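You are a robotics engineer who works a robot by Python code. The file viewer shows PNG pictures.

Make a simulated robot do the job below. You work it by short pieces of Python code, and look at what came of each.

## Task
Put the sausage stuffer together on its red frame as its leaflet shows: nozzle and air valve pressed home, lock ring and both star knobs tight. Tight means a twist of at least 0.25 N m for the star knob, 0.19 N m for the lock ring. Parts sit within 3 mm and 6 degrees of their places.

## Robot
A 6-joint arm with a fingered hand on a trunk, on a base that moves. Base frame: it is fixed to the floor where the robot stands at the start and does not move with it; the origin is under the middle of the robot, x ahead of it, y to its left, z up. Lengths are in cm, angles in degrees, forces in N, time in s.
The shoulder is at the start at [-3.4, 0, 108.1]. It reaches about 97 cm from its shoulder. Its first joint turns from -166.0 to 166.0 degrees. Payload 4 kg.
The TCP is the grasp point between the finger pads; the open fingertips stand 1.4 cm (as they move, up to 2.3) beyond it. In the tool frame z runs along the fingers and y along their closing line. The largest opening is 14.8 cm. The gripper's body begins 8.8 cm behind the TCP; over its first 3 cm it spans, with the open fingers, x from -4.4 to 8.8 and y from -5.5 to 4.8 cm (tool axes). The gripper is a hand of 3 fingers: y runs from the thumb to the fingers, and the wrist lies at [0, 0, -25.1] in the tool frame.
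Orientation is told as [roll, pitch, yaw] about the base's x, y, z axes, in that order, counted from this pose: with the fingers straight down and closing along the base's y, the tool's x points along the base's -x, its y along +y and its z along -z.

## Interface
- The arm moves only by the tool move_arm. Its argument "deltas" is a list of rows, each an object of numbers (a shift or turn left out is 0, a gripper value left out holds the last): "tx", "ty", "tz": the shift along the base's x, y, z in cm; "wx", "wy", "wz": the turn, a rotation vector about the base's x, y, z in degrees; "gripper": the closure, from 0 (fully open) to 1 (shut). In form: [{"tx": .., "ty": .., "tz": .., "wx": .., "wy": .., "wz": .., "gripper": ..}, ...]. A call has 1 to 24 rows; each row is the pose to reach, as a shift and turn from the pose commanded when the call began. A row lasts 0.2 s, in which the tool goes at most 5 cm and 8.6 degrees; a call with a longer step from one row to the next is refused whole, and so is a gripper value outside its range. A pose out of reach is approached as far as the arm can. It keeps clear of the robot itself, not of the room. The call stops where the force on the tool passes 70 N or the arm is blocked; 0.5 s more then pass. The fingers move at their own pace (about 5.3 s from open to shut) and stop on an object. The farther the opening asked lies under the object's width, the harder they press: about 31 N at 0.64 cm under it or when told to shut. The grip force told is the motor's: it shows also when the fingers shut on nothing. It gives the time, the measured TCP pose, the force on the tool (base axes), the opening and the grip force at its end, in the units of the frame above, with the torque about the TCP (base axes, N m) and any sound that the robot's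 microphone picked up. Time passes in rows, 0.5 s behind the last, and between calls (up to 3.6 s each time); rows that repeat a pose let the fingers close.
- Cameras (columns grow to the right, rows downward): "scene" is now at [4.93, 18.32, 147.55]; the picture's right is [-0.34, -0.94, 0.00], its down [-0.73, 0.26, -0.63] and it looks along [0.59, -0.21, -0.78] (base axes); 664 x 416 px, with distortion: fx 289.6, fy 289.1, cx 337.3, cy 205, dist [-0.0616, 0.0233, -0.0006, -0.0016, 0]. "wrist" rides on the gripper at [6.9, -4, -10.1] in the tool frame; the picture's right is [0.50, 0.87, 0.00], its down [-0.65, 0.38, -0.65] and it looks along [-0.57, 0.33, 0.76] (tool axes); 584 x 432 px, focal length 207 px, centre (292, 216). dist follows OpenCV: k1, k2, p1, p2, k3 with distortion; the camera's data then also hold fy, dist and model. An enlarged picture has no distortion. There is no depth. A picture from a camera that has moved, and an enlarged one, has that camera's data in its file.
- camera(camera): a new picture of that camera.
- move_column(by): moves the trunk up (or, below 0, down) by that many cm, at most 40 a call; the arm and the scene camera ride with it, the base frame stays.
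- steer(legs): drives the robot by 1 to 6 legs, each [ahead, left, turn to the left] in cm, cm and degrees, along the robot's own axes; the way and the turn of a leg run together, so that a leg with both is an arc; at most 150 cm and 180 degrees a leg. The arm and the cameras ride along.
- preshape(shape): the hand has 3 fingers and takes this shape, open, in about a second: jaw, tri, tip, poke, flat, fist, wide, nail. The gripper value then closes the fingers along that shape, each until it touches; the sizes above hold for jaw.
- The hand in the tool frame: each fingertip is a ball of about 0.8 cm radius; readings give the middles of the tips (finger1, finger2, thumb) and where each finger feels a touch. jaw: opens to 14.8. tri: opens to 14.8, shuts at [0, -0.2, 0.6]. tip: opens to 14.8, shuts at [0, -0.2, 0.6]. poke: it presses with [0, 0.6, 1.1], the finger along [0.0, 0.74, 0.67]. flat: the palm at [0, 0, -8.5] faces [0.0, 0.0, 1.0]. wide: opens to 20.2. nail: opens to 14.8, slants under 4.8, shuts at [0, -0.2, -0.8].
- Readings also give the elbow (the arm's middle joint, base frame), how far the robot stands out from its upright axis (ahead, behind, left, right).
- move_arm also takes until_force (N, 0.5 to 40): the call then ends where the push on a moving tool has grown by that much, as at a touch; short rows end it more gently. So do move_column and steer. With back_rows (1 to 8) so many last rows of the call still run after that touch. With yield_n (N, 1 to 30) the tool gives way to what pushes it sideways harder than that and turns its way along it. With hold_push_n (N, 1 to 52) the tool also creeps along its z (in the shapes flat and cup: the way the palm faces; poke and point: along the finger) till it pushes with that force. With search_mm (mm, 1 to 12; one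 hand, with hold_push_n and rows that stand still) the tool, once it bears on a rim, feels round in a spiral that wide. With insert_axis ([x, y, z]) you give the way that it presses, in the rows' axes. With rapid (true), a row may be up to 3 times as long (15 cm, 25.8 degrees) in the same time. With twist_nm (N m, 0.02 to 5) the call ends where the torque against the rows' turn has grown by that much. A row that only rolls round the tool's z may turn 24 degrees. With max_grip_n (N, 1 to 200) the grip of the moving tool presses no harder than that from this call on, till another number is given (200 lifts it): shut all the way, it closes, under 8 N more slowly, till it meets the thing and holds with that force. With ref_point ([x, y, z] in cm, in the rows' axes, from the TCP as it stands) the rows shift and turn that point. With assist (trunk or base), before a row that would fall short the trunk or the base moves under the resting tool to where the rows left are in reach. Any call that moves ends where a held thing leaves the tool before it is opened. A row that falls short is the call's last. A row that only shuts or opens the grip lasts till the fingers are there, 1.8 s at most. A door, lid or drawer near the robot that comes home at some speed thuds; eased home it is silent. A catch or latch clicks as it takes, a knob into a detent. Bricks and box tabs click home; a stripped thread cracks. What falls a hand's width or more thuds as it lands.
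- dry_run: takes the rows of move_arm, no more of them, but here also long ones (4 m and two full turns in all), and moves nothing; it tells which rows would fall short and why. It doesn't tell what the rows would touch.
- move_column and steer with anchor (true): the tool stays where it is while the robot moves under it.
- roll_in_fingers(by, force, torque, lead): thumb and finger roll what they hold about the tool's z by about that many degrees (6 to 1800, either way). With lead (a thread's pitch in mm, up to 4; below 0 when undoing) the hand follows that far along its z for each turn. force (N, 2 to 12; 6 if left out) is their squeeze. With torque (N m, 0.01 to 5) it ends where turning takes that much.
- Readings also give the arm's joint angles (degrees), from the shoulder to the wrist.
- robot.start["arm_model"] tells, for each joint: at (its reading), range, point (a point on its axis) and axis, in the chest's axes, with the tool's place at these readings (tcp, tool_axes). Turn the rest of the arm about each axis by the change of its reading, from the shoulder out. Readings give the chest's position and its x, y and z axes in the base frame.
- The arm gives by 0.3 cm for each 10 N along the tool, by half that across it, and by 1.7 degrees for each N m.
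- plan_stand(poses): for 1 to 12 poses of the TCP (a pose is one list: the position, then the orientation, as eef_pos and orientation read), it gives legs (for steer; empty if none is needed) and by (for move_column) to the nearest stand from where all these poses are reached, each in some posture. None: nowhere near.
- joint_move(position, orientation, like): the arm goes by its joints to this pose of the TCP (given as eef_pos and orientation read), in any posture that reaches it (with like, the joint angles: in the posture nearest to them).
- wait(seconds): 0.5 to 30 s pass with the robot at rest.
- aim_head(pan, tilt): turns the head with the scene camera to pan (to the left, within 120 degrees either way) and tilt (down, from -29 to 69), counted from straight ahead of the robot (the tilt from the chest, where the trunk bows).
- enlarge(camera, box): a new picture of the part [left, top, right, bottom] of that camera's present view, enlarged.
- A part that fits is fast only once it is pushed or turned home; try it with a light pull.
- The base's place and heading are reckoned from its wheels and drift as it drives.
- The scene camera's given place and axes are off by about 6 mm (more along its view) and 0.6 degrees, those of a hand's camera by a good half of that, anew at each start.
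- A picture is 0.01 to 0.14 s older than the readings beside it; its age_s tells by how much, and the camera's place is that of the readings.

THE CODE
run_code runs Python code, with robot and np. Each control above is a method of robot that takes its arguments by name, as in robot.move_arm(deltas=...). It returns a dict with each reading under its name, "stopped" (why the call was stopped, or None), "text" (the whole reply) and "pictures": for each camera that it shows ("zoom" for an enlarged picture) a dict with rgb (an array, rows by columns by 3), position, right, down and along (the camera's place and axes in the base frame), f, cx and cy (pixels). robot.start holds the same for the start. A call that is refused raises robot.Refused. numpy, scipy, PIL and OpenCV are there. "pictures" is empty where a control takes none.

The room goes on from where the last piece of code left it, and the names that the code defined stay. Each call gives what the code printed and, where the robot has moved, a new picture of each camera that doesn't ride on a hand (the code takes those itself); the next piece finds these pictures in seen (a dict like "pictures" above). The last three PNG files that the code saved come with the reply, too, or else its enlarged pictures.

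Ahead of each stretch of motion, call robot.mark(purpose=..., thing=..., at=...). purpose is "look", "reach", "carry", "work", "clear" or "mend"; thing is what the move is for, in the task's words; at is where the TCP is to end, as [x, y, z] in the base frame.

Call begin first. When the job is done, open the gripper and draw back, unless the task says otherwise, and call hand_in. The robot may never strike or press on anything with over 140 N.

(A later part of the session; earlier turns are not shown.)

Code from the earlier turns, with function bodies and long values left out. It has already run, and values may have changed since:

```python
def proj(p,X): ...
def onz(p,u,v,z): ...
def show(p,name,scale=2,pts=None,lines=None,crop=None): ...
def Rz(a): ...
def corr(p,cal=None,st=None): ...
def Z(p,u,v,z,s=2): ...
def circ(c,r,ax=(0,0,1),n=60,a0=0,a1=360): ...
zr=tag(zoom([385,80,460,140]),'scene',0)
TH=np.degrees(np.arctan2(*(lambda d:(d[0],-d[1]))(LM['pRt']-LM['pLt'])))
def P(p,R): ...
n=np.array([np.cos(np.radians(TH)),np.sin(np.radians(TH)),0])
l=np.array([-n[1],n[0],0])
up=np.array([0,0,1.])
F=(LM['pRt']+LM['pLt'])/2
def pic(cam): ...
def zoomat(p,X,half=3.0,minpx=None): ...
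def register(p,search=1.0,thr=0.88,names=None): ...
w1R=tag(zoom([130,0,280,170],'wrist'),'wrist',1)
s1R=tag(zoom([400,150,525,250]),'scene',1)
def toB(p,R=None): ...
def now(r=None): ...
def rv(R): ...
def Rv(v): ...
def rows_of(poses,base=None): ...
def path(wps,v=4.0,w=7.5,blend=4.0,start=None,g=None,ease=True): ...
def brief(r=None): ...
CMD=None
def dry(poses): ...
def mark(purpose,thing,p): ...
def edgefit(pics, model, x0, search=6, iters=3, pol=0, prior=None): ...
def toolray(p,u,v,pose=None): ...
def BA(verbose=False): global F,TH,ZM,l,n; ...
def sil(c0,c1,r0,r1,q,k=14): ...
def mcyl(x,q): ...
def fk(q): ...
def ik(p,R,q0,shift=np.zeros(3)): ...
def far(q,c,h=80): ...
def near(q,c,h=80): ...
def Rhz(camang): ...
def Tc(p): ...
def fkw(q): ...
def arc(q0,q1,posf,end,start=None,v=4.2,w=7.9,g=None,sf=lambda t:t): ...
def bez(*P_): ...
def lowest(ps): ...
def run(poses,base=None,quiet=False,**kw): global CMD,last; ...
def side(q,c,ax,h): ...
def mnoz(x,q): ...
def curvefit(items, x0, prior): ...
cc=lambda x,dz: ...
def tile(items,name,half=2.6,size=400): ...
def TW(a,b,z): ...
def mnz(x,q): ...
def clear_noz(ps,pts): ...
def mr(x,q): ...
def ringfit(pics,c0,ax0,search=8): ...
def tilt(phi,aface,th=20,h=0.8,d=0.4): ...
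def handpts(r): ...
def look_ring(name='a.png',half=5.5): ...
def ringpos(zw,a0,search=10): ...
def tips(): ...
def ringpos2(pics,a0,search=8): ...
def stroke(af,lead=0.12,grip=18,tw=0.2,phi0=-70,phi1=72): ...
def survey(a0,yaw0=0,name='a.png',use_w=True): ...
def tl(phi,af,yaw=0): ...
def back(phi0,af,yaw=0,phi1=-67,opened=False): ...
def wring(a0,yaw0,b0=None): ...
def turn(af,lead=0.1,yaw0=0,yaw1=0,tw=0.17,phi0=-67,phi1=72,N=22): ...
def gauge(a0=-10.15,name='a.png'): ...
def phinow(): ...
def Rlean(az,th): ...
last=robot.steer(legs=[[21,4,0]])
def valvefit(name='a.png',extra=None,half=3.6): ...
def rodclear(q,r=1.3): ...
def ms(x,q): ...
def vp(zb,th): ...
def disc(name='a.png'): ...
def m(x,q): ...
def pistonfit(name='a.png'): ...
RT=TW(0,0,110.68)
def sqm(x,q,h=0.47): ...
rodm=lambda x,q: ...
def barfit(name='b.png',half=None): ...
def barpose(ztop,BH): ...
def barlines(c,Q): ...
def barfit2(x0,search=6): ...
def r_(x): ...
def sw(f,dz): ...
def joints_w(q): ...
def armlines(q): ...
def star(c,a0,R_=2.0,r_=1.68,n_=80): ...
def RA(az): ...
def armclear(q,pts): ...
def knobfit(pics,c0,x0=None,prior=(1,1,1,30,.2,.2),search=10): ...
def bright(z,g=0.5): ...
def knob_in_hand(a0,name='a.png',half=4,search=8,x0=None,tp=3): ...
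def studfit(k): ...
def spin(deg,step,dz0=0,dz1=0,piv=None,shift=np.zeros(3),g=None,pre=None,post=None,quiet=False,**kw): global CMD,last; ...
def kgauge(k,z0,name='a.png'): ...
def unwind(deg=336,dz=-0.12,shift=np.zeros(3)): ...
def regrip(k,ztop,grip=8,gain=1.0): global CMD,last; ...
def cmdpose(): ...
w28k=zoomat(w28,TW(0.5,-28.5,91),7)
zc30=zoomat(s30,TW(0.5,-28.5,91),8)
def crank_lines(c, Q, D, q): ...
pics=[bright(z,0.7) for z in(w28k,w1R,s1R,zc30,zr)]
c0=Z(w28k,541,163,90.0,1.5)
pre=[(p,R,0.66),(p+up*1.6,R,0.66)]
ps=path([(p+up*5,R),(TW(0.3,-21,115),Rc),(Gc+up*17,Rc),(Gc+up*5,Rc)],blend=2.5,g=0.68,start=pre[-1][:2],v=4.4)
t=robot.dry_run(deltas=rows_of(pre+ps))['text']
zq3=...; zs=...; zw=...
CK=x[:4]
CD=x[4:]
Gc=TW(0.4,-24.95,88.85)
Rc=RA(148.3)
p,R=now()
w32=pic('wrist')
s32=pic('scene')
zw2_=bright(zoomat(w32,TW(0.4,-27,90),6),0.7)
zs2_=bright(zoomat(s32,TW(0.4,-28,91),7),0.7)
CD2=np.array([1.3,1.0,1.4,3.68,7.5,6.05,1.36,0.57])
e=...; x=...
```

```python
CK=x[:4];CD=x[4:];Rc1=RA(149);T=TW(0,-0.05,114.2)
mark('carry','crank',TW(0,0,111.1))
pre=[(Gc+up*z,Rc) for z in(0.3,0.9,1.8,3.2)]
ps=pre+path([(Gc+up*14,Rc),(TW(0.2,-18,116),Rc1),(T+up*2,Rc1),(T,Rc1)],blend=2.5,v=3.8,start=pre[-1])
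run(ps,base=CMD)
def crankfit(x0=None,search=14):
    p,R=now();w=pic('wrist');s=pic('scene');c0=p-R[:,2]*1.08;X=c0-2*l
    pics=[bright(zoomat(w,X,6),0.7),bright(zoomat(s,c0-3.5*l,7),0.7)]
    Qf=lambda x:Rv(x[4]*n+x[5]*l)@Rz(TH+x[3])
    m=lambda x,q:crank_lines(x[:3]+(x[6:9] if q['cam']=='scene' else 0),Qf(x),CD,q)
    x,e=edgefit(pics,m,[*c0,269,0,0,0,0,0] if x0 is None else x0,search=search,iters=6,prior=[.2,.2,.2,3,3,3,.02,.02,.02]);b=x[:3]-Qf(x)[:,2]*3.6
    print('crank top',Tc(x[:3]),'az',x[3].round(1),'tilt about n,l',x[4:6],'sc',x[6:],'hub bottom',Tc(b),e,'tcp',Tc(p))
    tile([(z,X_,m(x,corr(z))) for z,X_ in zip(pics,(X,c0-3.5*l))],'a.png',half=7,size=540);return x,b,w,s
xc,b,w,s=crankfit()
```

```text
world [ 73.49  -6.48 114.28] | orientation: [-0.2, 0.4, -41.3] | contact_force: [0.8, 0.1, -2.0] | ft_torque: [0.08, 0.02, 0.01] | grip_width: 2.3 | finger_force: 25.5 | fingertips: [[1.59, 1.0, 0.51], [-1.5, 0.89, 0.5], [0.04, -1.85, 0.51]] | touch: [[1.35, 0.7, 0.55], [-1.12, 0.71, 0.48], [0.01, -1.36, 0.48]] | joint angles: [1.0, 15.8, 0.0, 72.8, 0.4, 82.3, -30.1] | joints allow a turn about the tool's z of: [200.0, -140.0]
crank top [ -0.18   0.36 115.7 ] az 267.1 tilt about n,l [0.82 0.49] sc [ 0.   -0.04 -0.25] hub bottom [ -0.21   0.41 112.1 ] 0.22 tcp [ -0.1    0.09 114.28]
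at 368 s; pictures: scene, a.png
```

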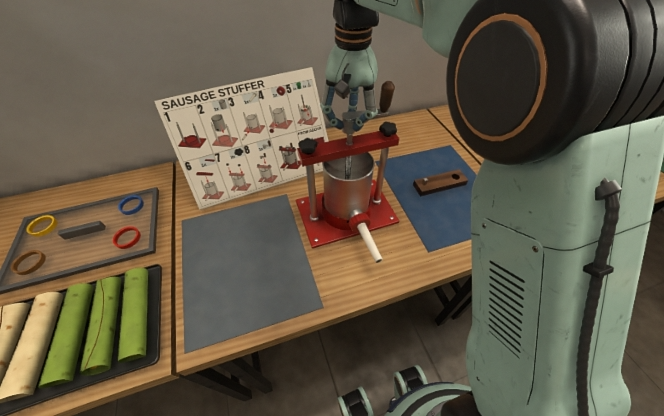

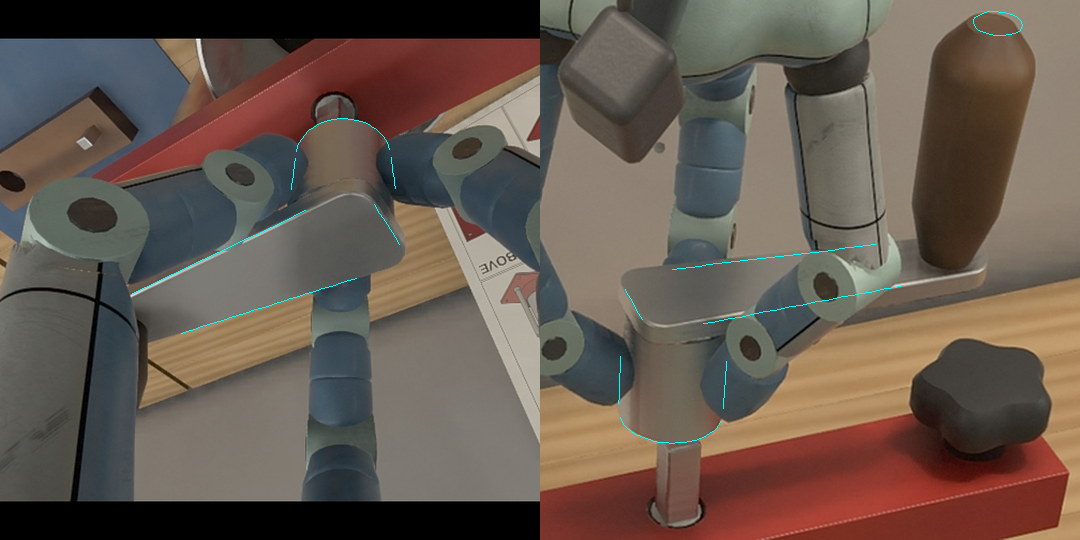

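```python
def hubvs():
    p,R=now();out=[];A=[];B=[];items=[]
    for cam in('wrist','scene'):
        z=bright(zoomat(pic(cam),TW(0,0,110.8),3.2),0.75);q=corr(z);v=np.cross(up,RT-q['position']);v/=np.linalg.norm(v)
        hb=p-up*2.42+(b-p)*[1,1,0]*0.6
        mh=lambda y,q:sil(hb+v*y[0]+up*0.1,hb+v*y[0]+up*1.0,1.38,1.38,q,8)+[circ(hb+v*y[0]+up*y[1],1.38,n=30,**near(q,hb,80))]
        y,e=edgefit([z],mh,[0,0],search=8)
        c=TW(0,0,108.48);mr_=lambda y,q:[circ(c+v*y[0]+np.cross(v,up)*y[1],0.68,n=30,**near(q,c,115))]
        y2,e2=edgefit([z],mr_,[0,0],search=3)
        print(cam,'dir',(v@n).round(2),(v@l).round(2),'hub',((hb-F)@v+y[0]).round(2),y[1].round(2),e,'rod',y2,e2)
        A.append([v@n,v@l]);B.append(y2[0]-((hb-F)@v+y[0]));items.append((z,TW(0,0,110.3),mh(y,q)+mr_(y2,q)))
    d=np.linalg.solve(A,B);print('shift',d);tile(items,'a.png',half=2.6,size=520);return d,items
d,items=hubvs()
zz=dict(zq3);show(zz,'b.png',6,crop=(290,170,380,300))
```

```text
wrist dir 0.52 0.85 hub 0.23 0.2 0.33 rod [0.01 0.05] 0.28
scene dir 0.38 0.92 hub 0.22 0.08 0.33 rod [-0.02 -0.08] 0.27
shift [-0.01 -0.26]
at 368 s; pictures: a.png, b.png
```

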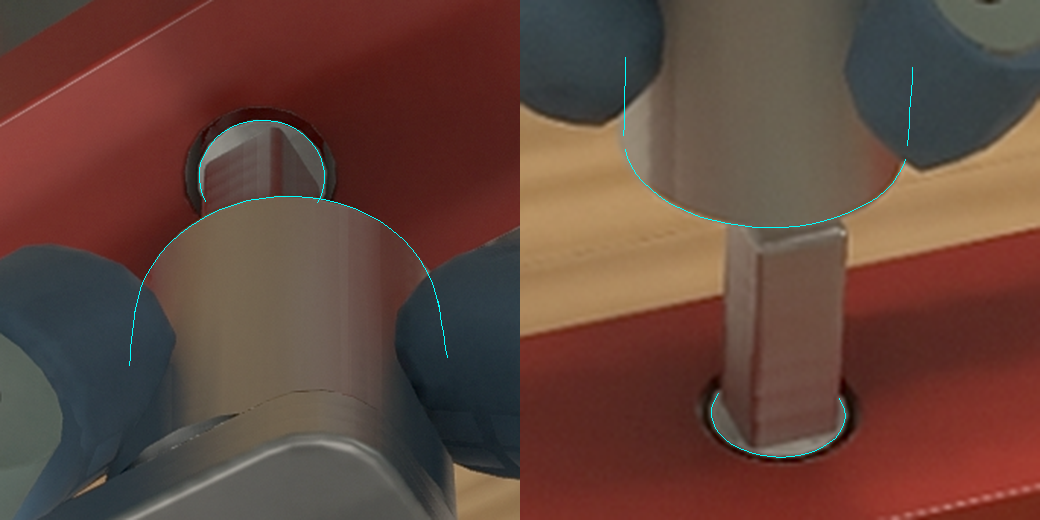

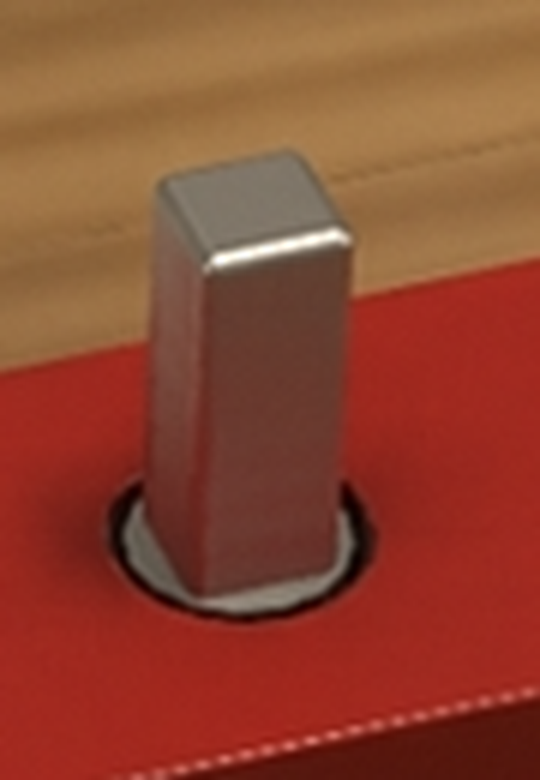

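```python
def untile(item,u,v,half,size):
    z,X,_=item;q=corr(z);uv=proj(q,X)[0];h=int(half*z['f']/((X-q['position'])@q['along']));return q,int(uv[0])-h+u*2*h/size,int(uv[1])-h+v*2*h/size
ang=lambda a,b:(np.degrees(np.arctan2(*(b-a)[1::-1]))-TH+45)%90-45
Pw=[onz(*untile(items[0],u,v,2.6,520),108.48) for u,v in((208,162),(270,128),(280,129),(322,182))];print('wrist',ang(Pw[0],Pw[1]),ang(Pw[2],Pw[3]))
Ps=[onz(corr(zq3),290+u/6,170+v/6,110.65) for u,v in((222,260),(335,234),(175,176),(280,151))];print('scene',ang(Ps[0],Ps[1]),ang(Ps[2],Ps[3]))
Ps=[onz(*untile(items[1],u-520,v,2.6,520),z) for u,v,z in((765,249,110.62),(838,235,110.62),(760,447,108.48),(835,433,108.48))];print('scene2',ang(Ps[0],Ps[1]),ang(Ps[2],Ps[3]))
p,R=now();zt=zoomat(pic('scene'),TW(0,-7.6,121.5),2)
y,e=edgefit([zt],lambda y,q:[circ(TW(y[0],y[1],p[2]+1.08+6.13-0.1),0.58,n=24)],[-0.3,-7.5],search=8);print('handle top',y,e,np.degrees(np.arctan2(y[0]+0.12,-(y[1]-0.25))))
```

```text
wrist -0.8353440372261502 5.105514038916731
scene 1.0711256737937163 1.8912034550984629
scene2 -2.0475800471067345 -2.9859800479382415
handle top [-0.42 -7.46] 0.33 -2.2049371203348582
at 368 s; pictures: 736_zoom.png
```

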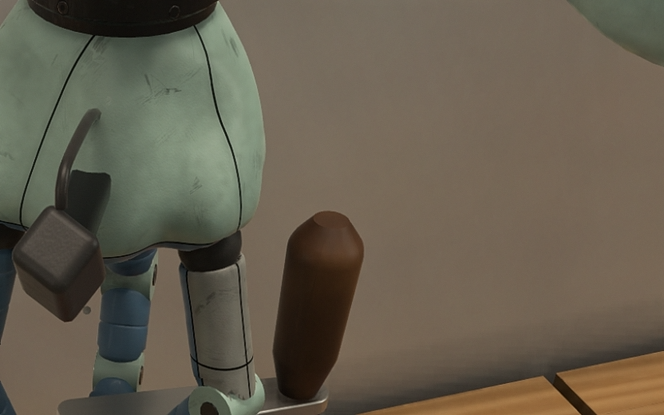

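```python
b0=CMD;d=0.076*n-0.29*l;Rc2=Rv(-0.6*n)@Rz(1.6)@b0[1]
run([(b0[0]+d-up*z,Rc2) for z in(0.35,0.7,0.95,1.2,1.45,1.75,2.1,2.5,2.9,3.2,3.45,3.7,3.9)],base=CMD,until_force=6);print(Tc(now()[0]))
tile([(bright(zoomat(pic(c_),TW(0,0,110),4),0.75),TW(0,0,110),[]) for c_ in('wrist','scene')],'a.png',half=3.6,size=480)
```

```text
world [ 73.74  -6.69 110.82] | orientation: [-0.6, -0.5, -39.6] | contact_force: [-0.6, -0.9, 0.8] | ft_torque: [0.02, 0.01, 0.01] | grip_width: 2.31 | finger_force: 25.5 | fingertips: [[1.67, 1.1, 0.65], [-1.44, 1.0, 0.48], [0.04, -1.85, 0.51]] | touch: [[1.3, 0.82, 0.59], [-1.14, 0.8, 0.54], [-0.03, -1.27, 0.43]] | joint angles: [1.0, 16.5, 0.0, 77.5, -0.7, 76.8, -31.3] | joints allow a turn about the tool's z of: [200.0, -140.0] | stopped in row 13: the force on the tool changed by as much as was asked; the commanded pose now lies on the row's line, as far along as the tool got
[  0.06  -0.2  110.82]
at 371 s; pictures: scene, a.png
```

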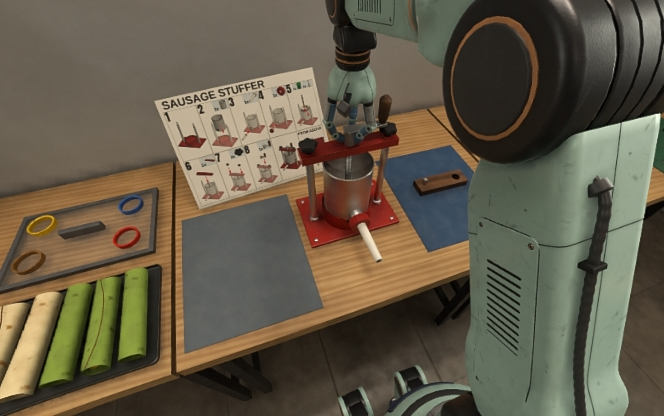

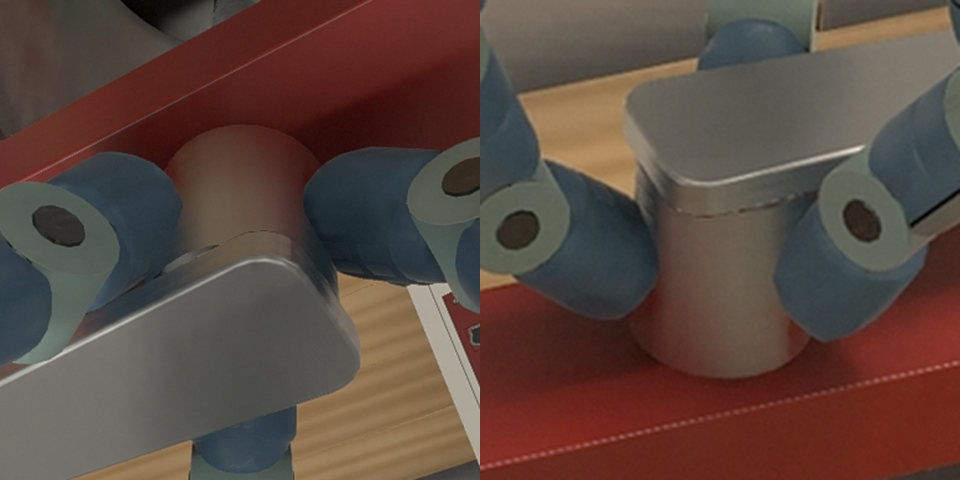

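```python
p,R=now();E=TW(-20,-6,124);mark('clear','crank',E)
pre=[(p,R,0.66),(p+up*1.6,R,0.62),(p+up*4.5,R,0.6)]
ps=path([(p+up*9-n*4,R),(E,R)],blend=3,v=3.6,start=pre[-1][:2],g=0.5);ps=[(q[0],q[1],0.55 if i<2 else 0.2) for i,q in enumerate(ps)]
run(pre+ps)
s=pic('scene');w=pic('wrist');zA=zoomat(s,TW(-4,0,101),19);show(zA,'a.png',2,crop=(130,0,540,415));zB=zoomat(w,TW(-2,0,102),17);show(zB,'b.png',1.6)
pics=[bright(zoomat(w,TW(0,-3.5,113),7),0.7),bright(zoomat(s,TW(0,-3.5,113),7),0.7)]
Qf=lambda x:Rv(x[4]*n+x[5]*l)@Rz(TH+x[3])
x,e=edgefit(pics,lambda x,q:crank_lines(x[:3],Qf(x),CD,q),[*TW(0,0,111.95),269.5,0,0],search=8,iters=5,prior=[.2,.2,.2,3,3,3]);print('crank',Tc(x[:3]),x[3:],e)
c,e=edgefit([zoomat(s,TW(0,0,103),8),zoomat(w,TW(0,0,103),8)],lambda x,q:[circ(TW(x[0],x[1],102.98),5.82,**near(q,F,100))],[0,0],search=6);print('rim',c,e)
g=gauge(-9.8,'c.png')
```

```text
world [ 57.11 -19.22 123.96] | orientation: [-0.5, -0.5, -39.6] | contact_force: [0.2, 0.7, 0.0] | ft_torque: [0.02, -0.01, -0.01] | grip_width: 11.7 | finger_force: 0.1 | fingertips: [[5.77, 3.27, 0.54], [-5.78, 3.28, 0.6], [0.01, -6.66, 0.64]] | joint angles: [13.8, -14.7, 0.0, 96.4, 1.5, 89.0, -44.2] | joints allow a turn about the tool's z of: [210.0, -120.0]
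crank [ -0.18   0.04 112.26] [265.97  -1.34  -1.16] 0.3
rim [-0.04  0.01] 0.49
yaw,face,tip [  0.86  -9.91 -20.04] 0.27 face to tip 10.13
at 375 s; pictures: scene, a.png, b.png, c.png
```

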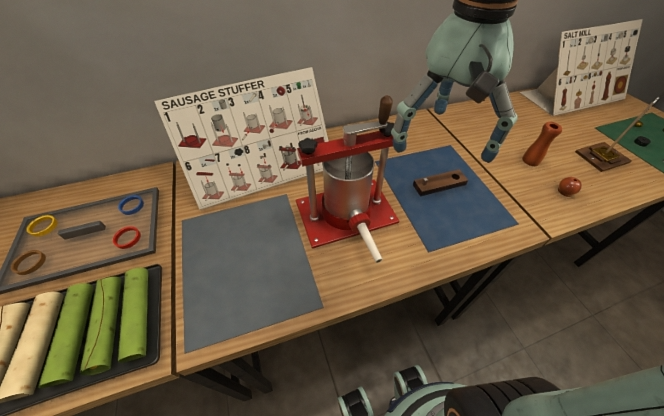

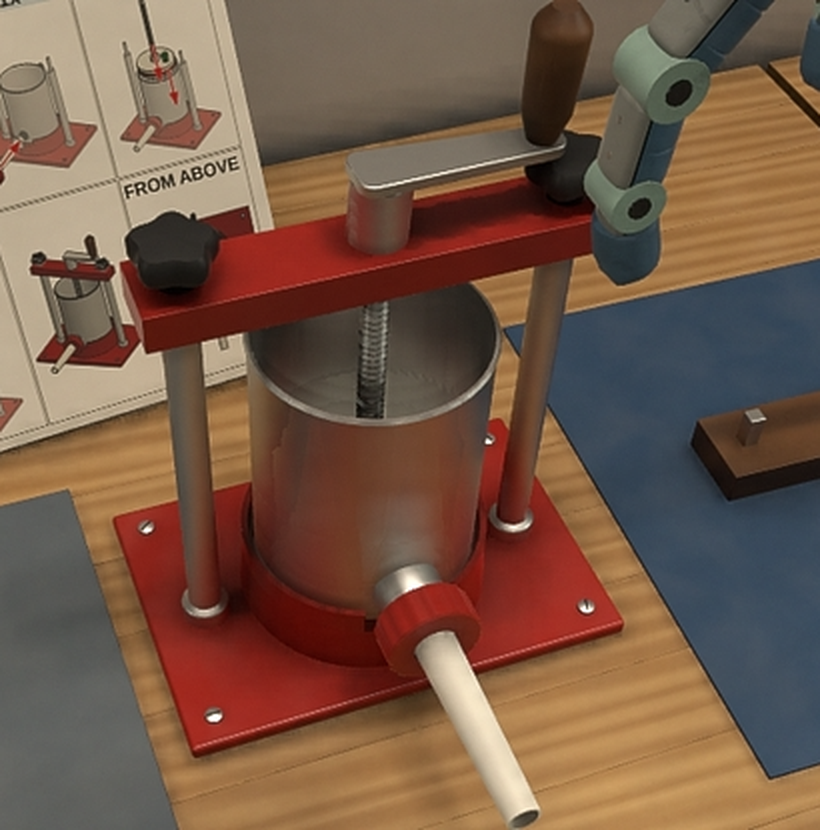

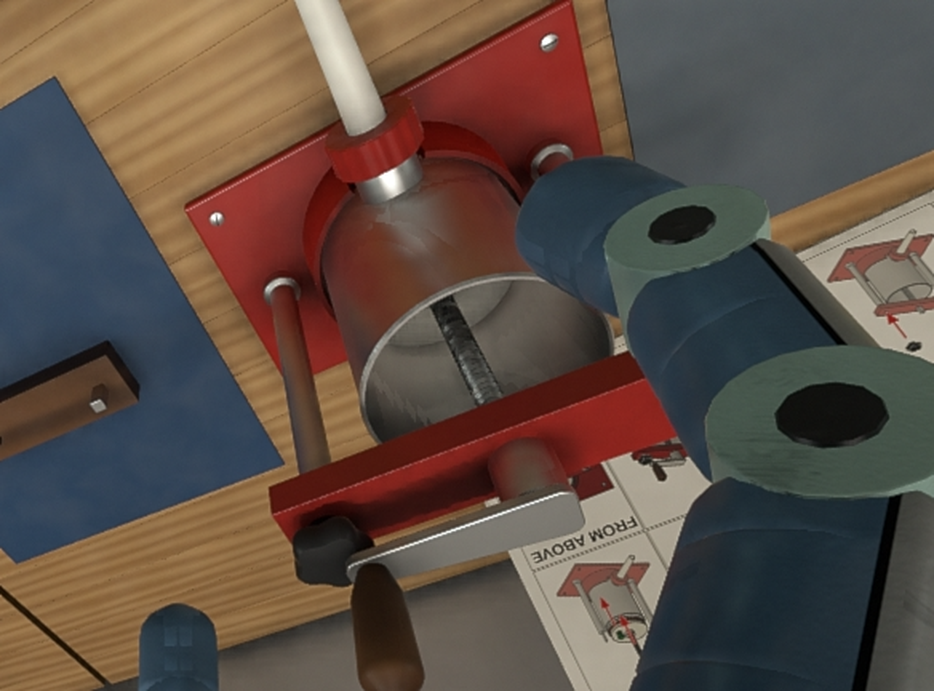

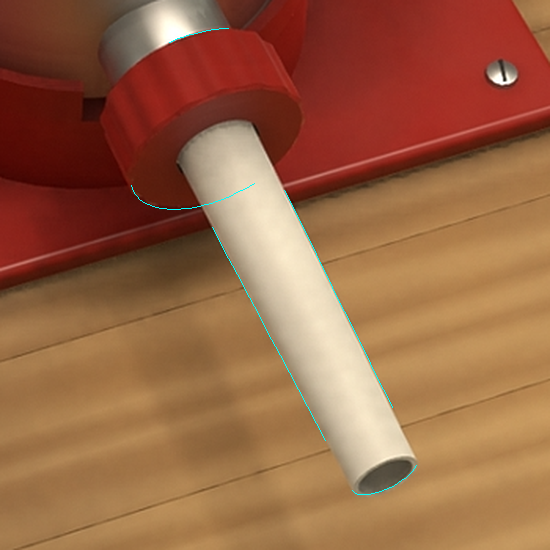

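```python
for z in pics:
    x,e=edgefit([z],lambda x,q:crank_lines(TW(x[0],x[1],112.05),Rz(TH+x[2]),CD,q),[0,0,268.5],search=7,iters=5,prior=[.3,.3,3]);print(z['cam'],x,e)
tile([(z,TW(0,-3.5,113),crank_lines(TW(x[0],x[1],112.05),Rz(TH+x[2]),CD,corr(z))) for z in pics],'a.png',half=7.5,size=480)
kgauge('pLt',110.75,'b.png')
```

```text
wrist [ -0.08  -0.03 269.62] 0.43
scene [ -0.01  -0.07 269.53] 0.29
knob top z, angle [110.76   5.33] 0.46
at 375 s; pictures: a.png, b.png
```

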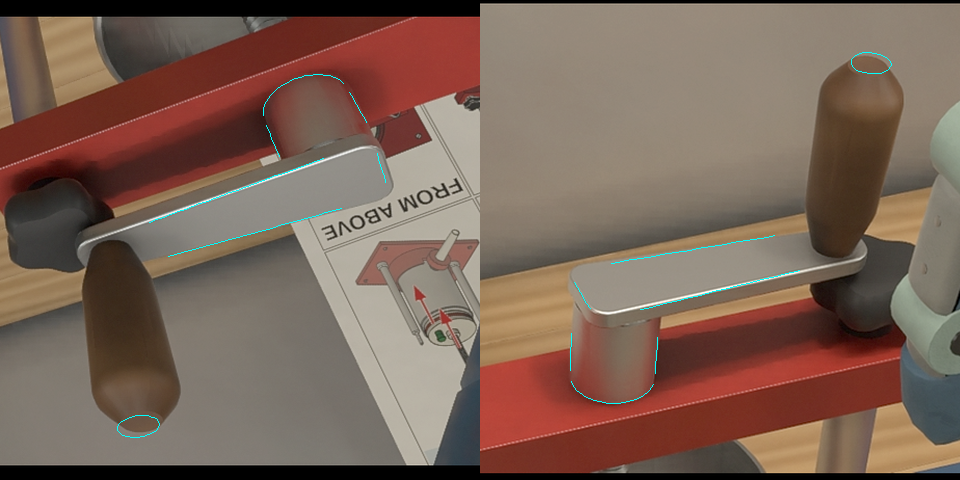

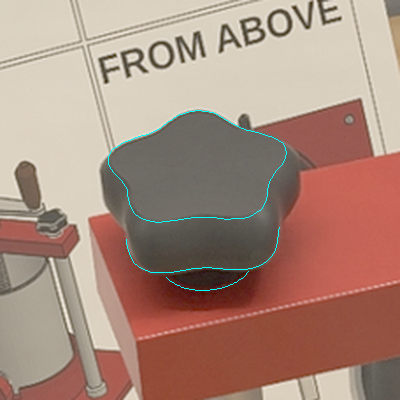

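Request:
hand_in()

```text
Handed in.
```

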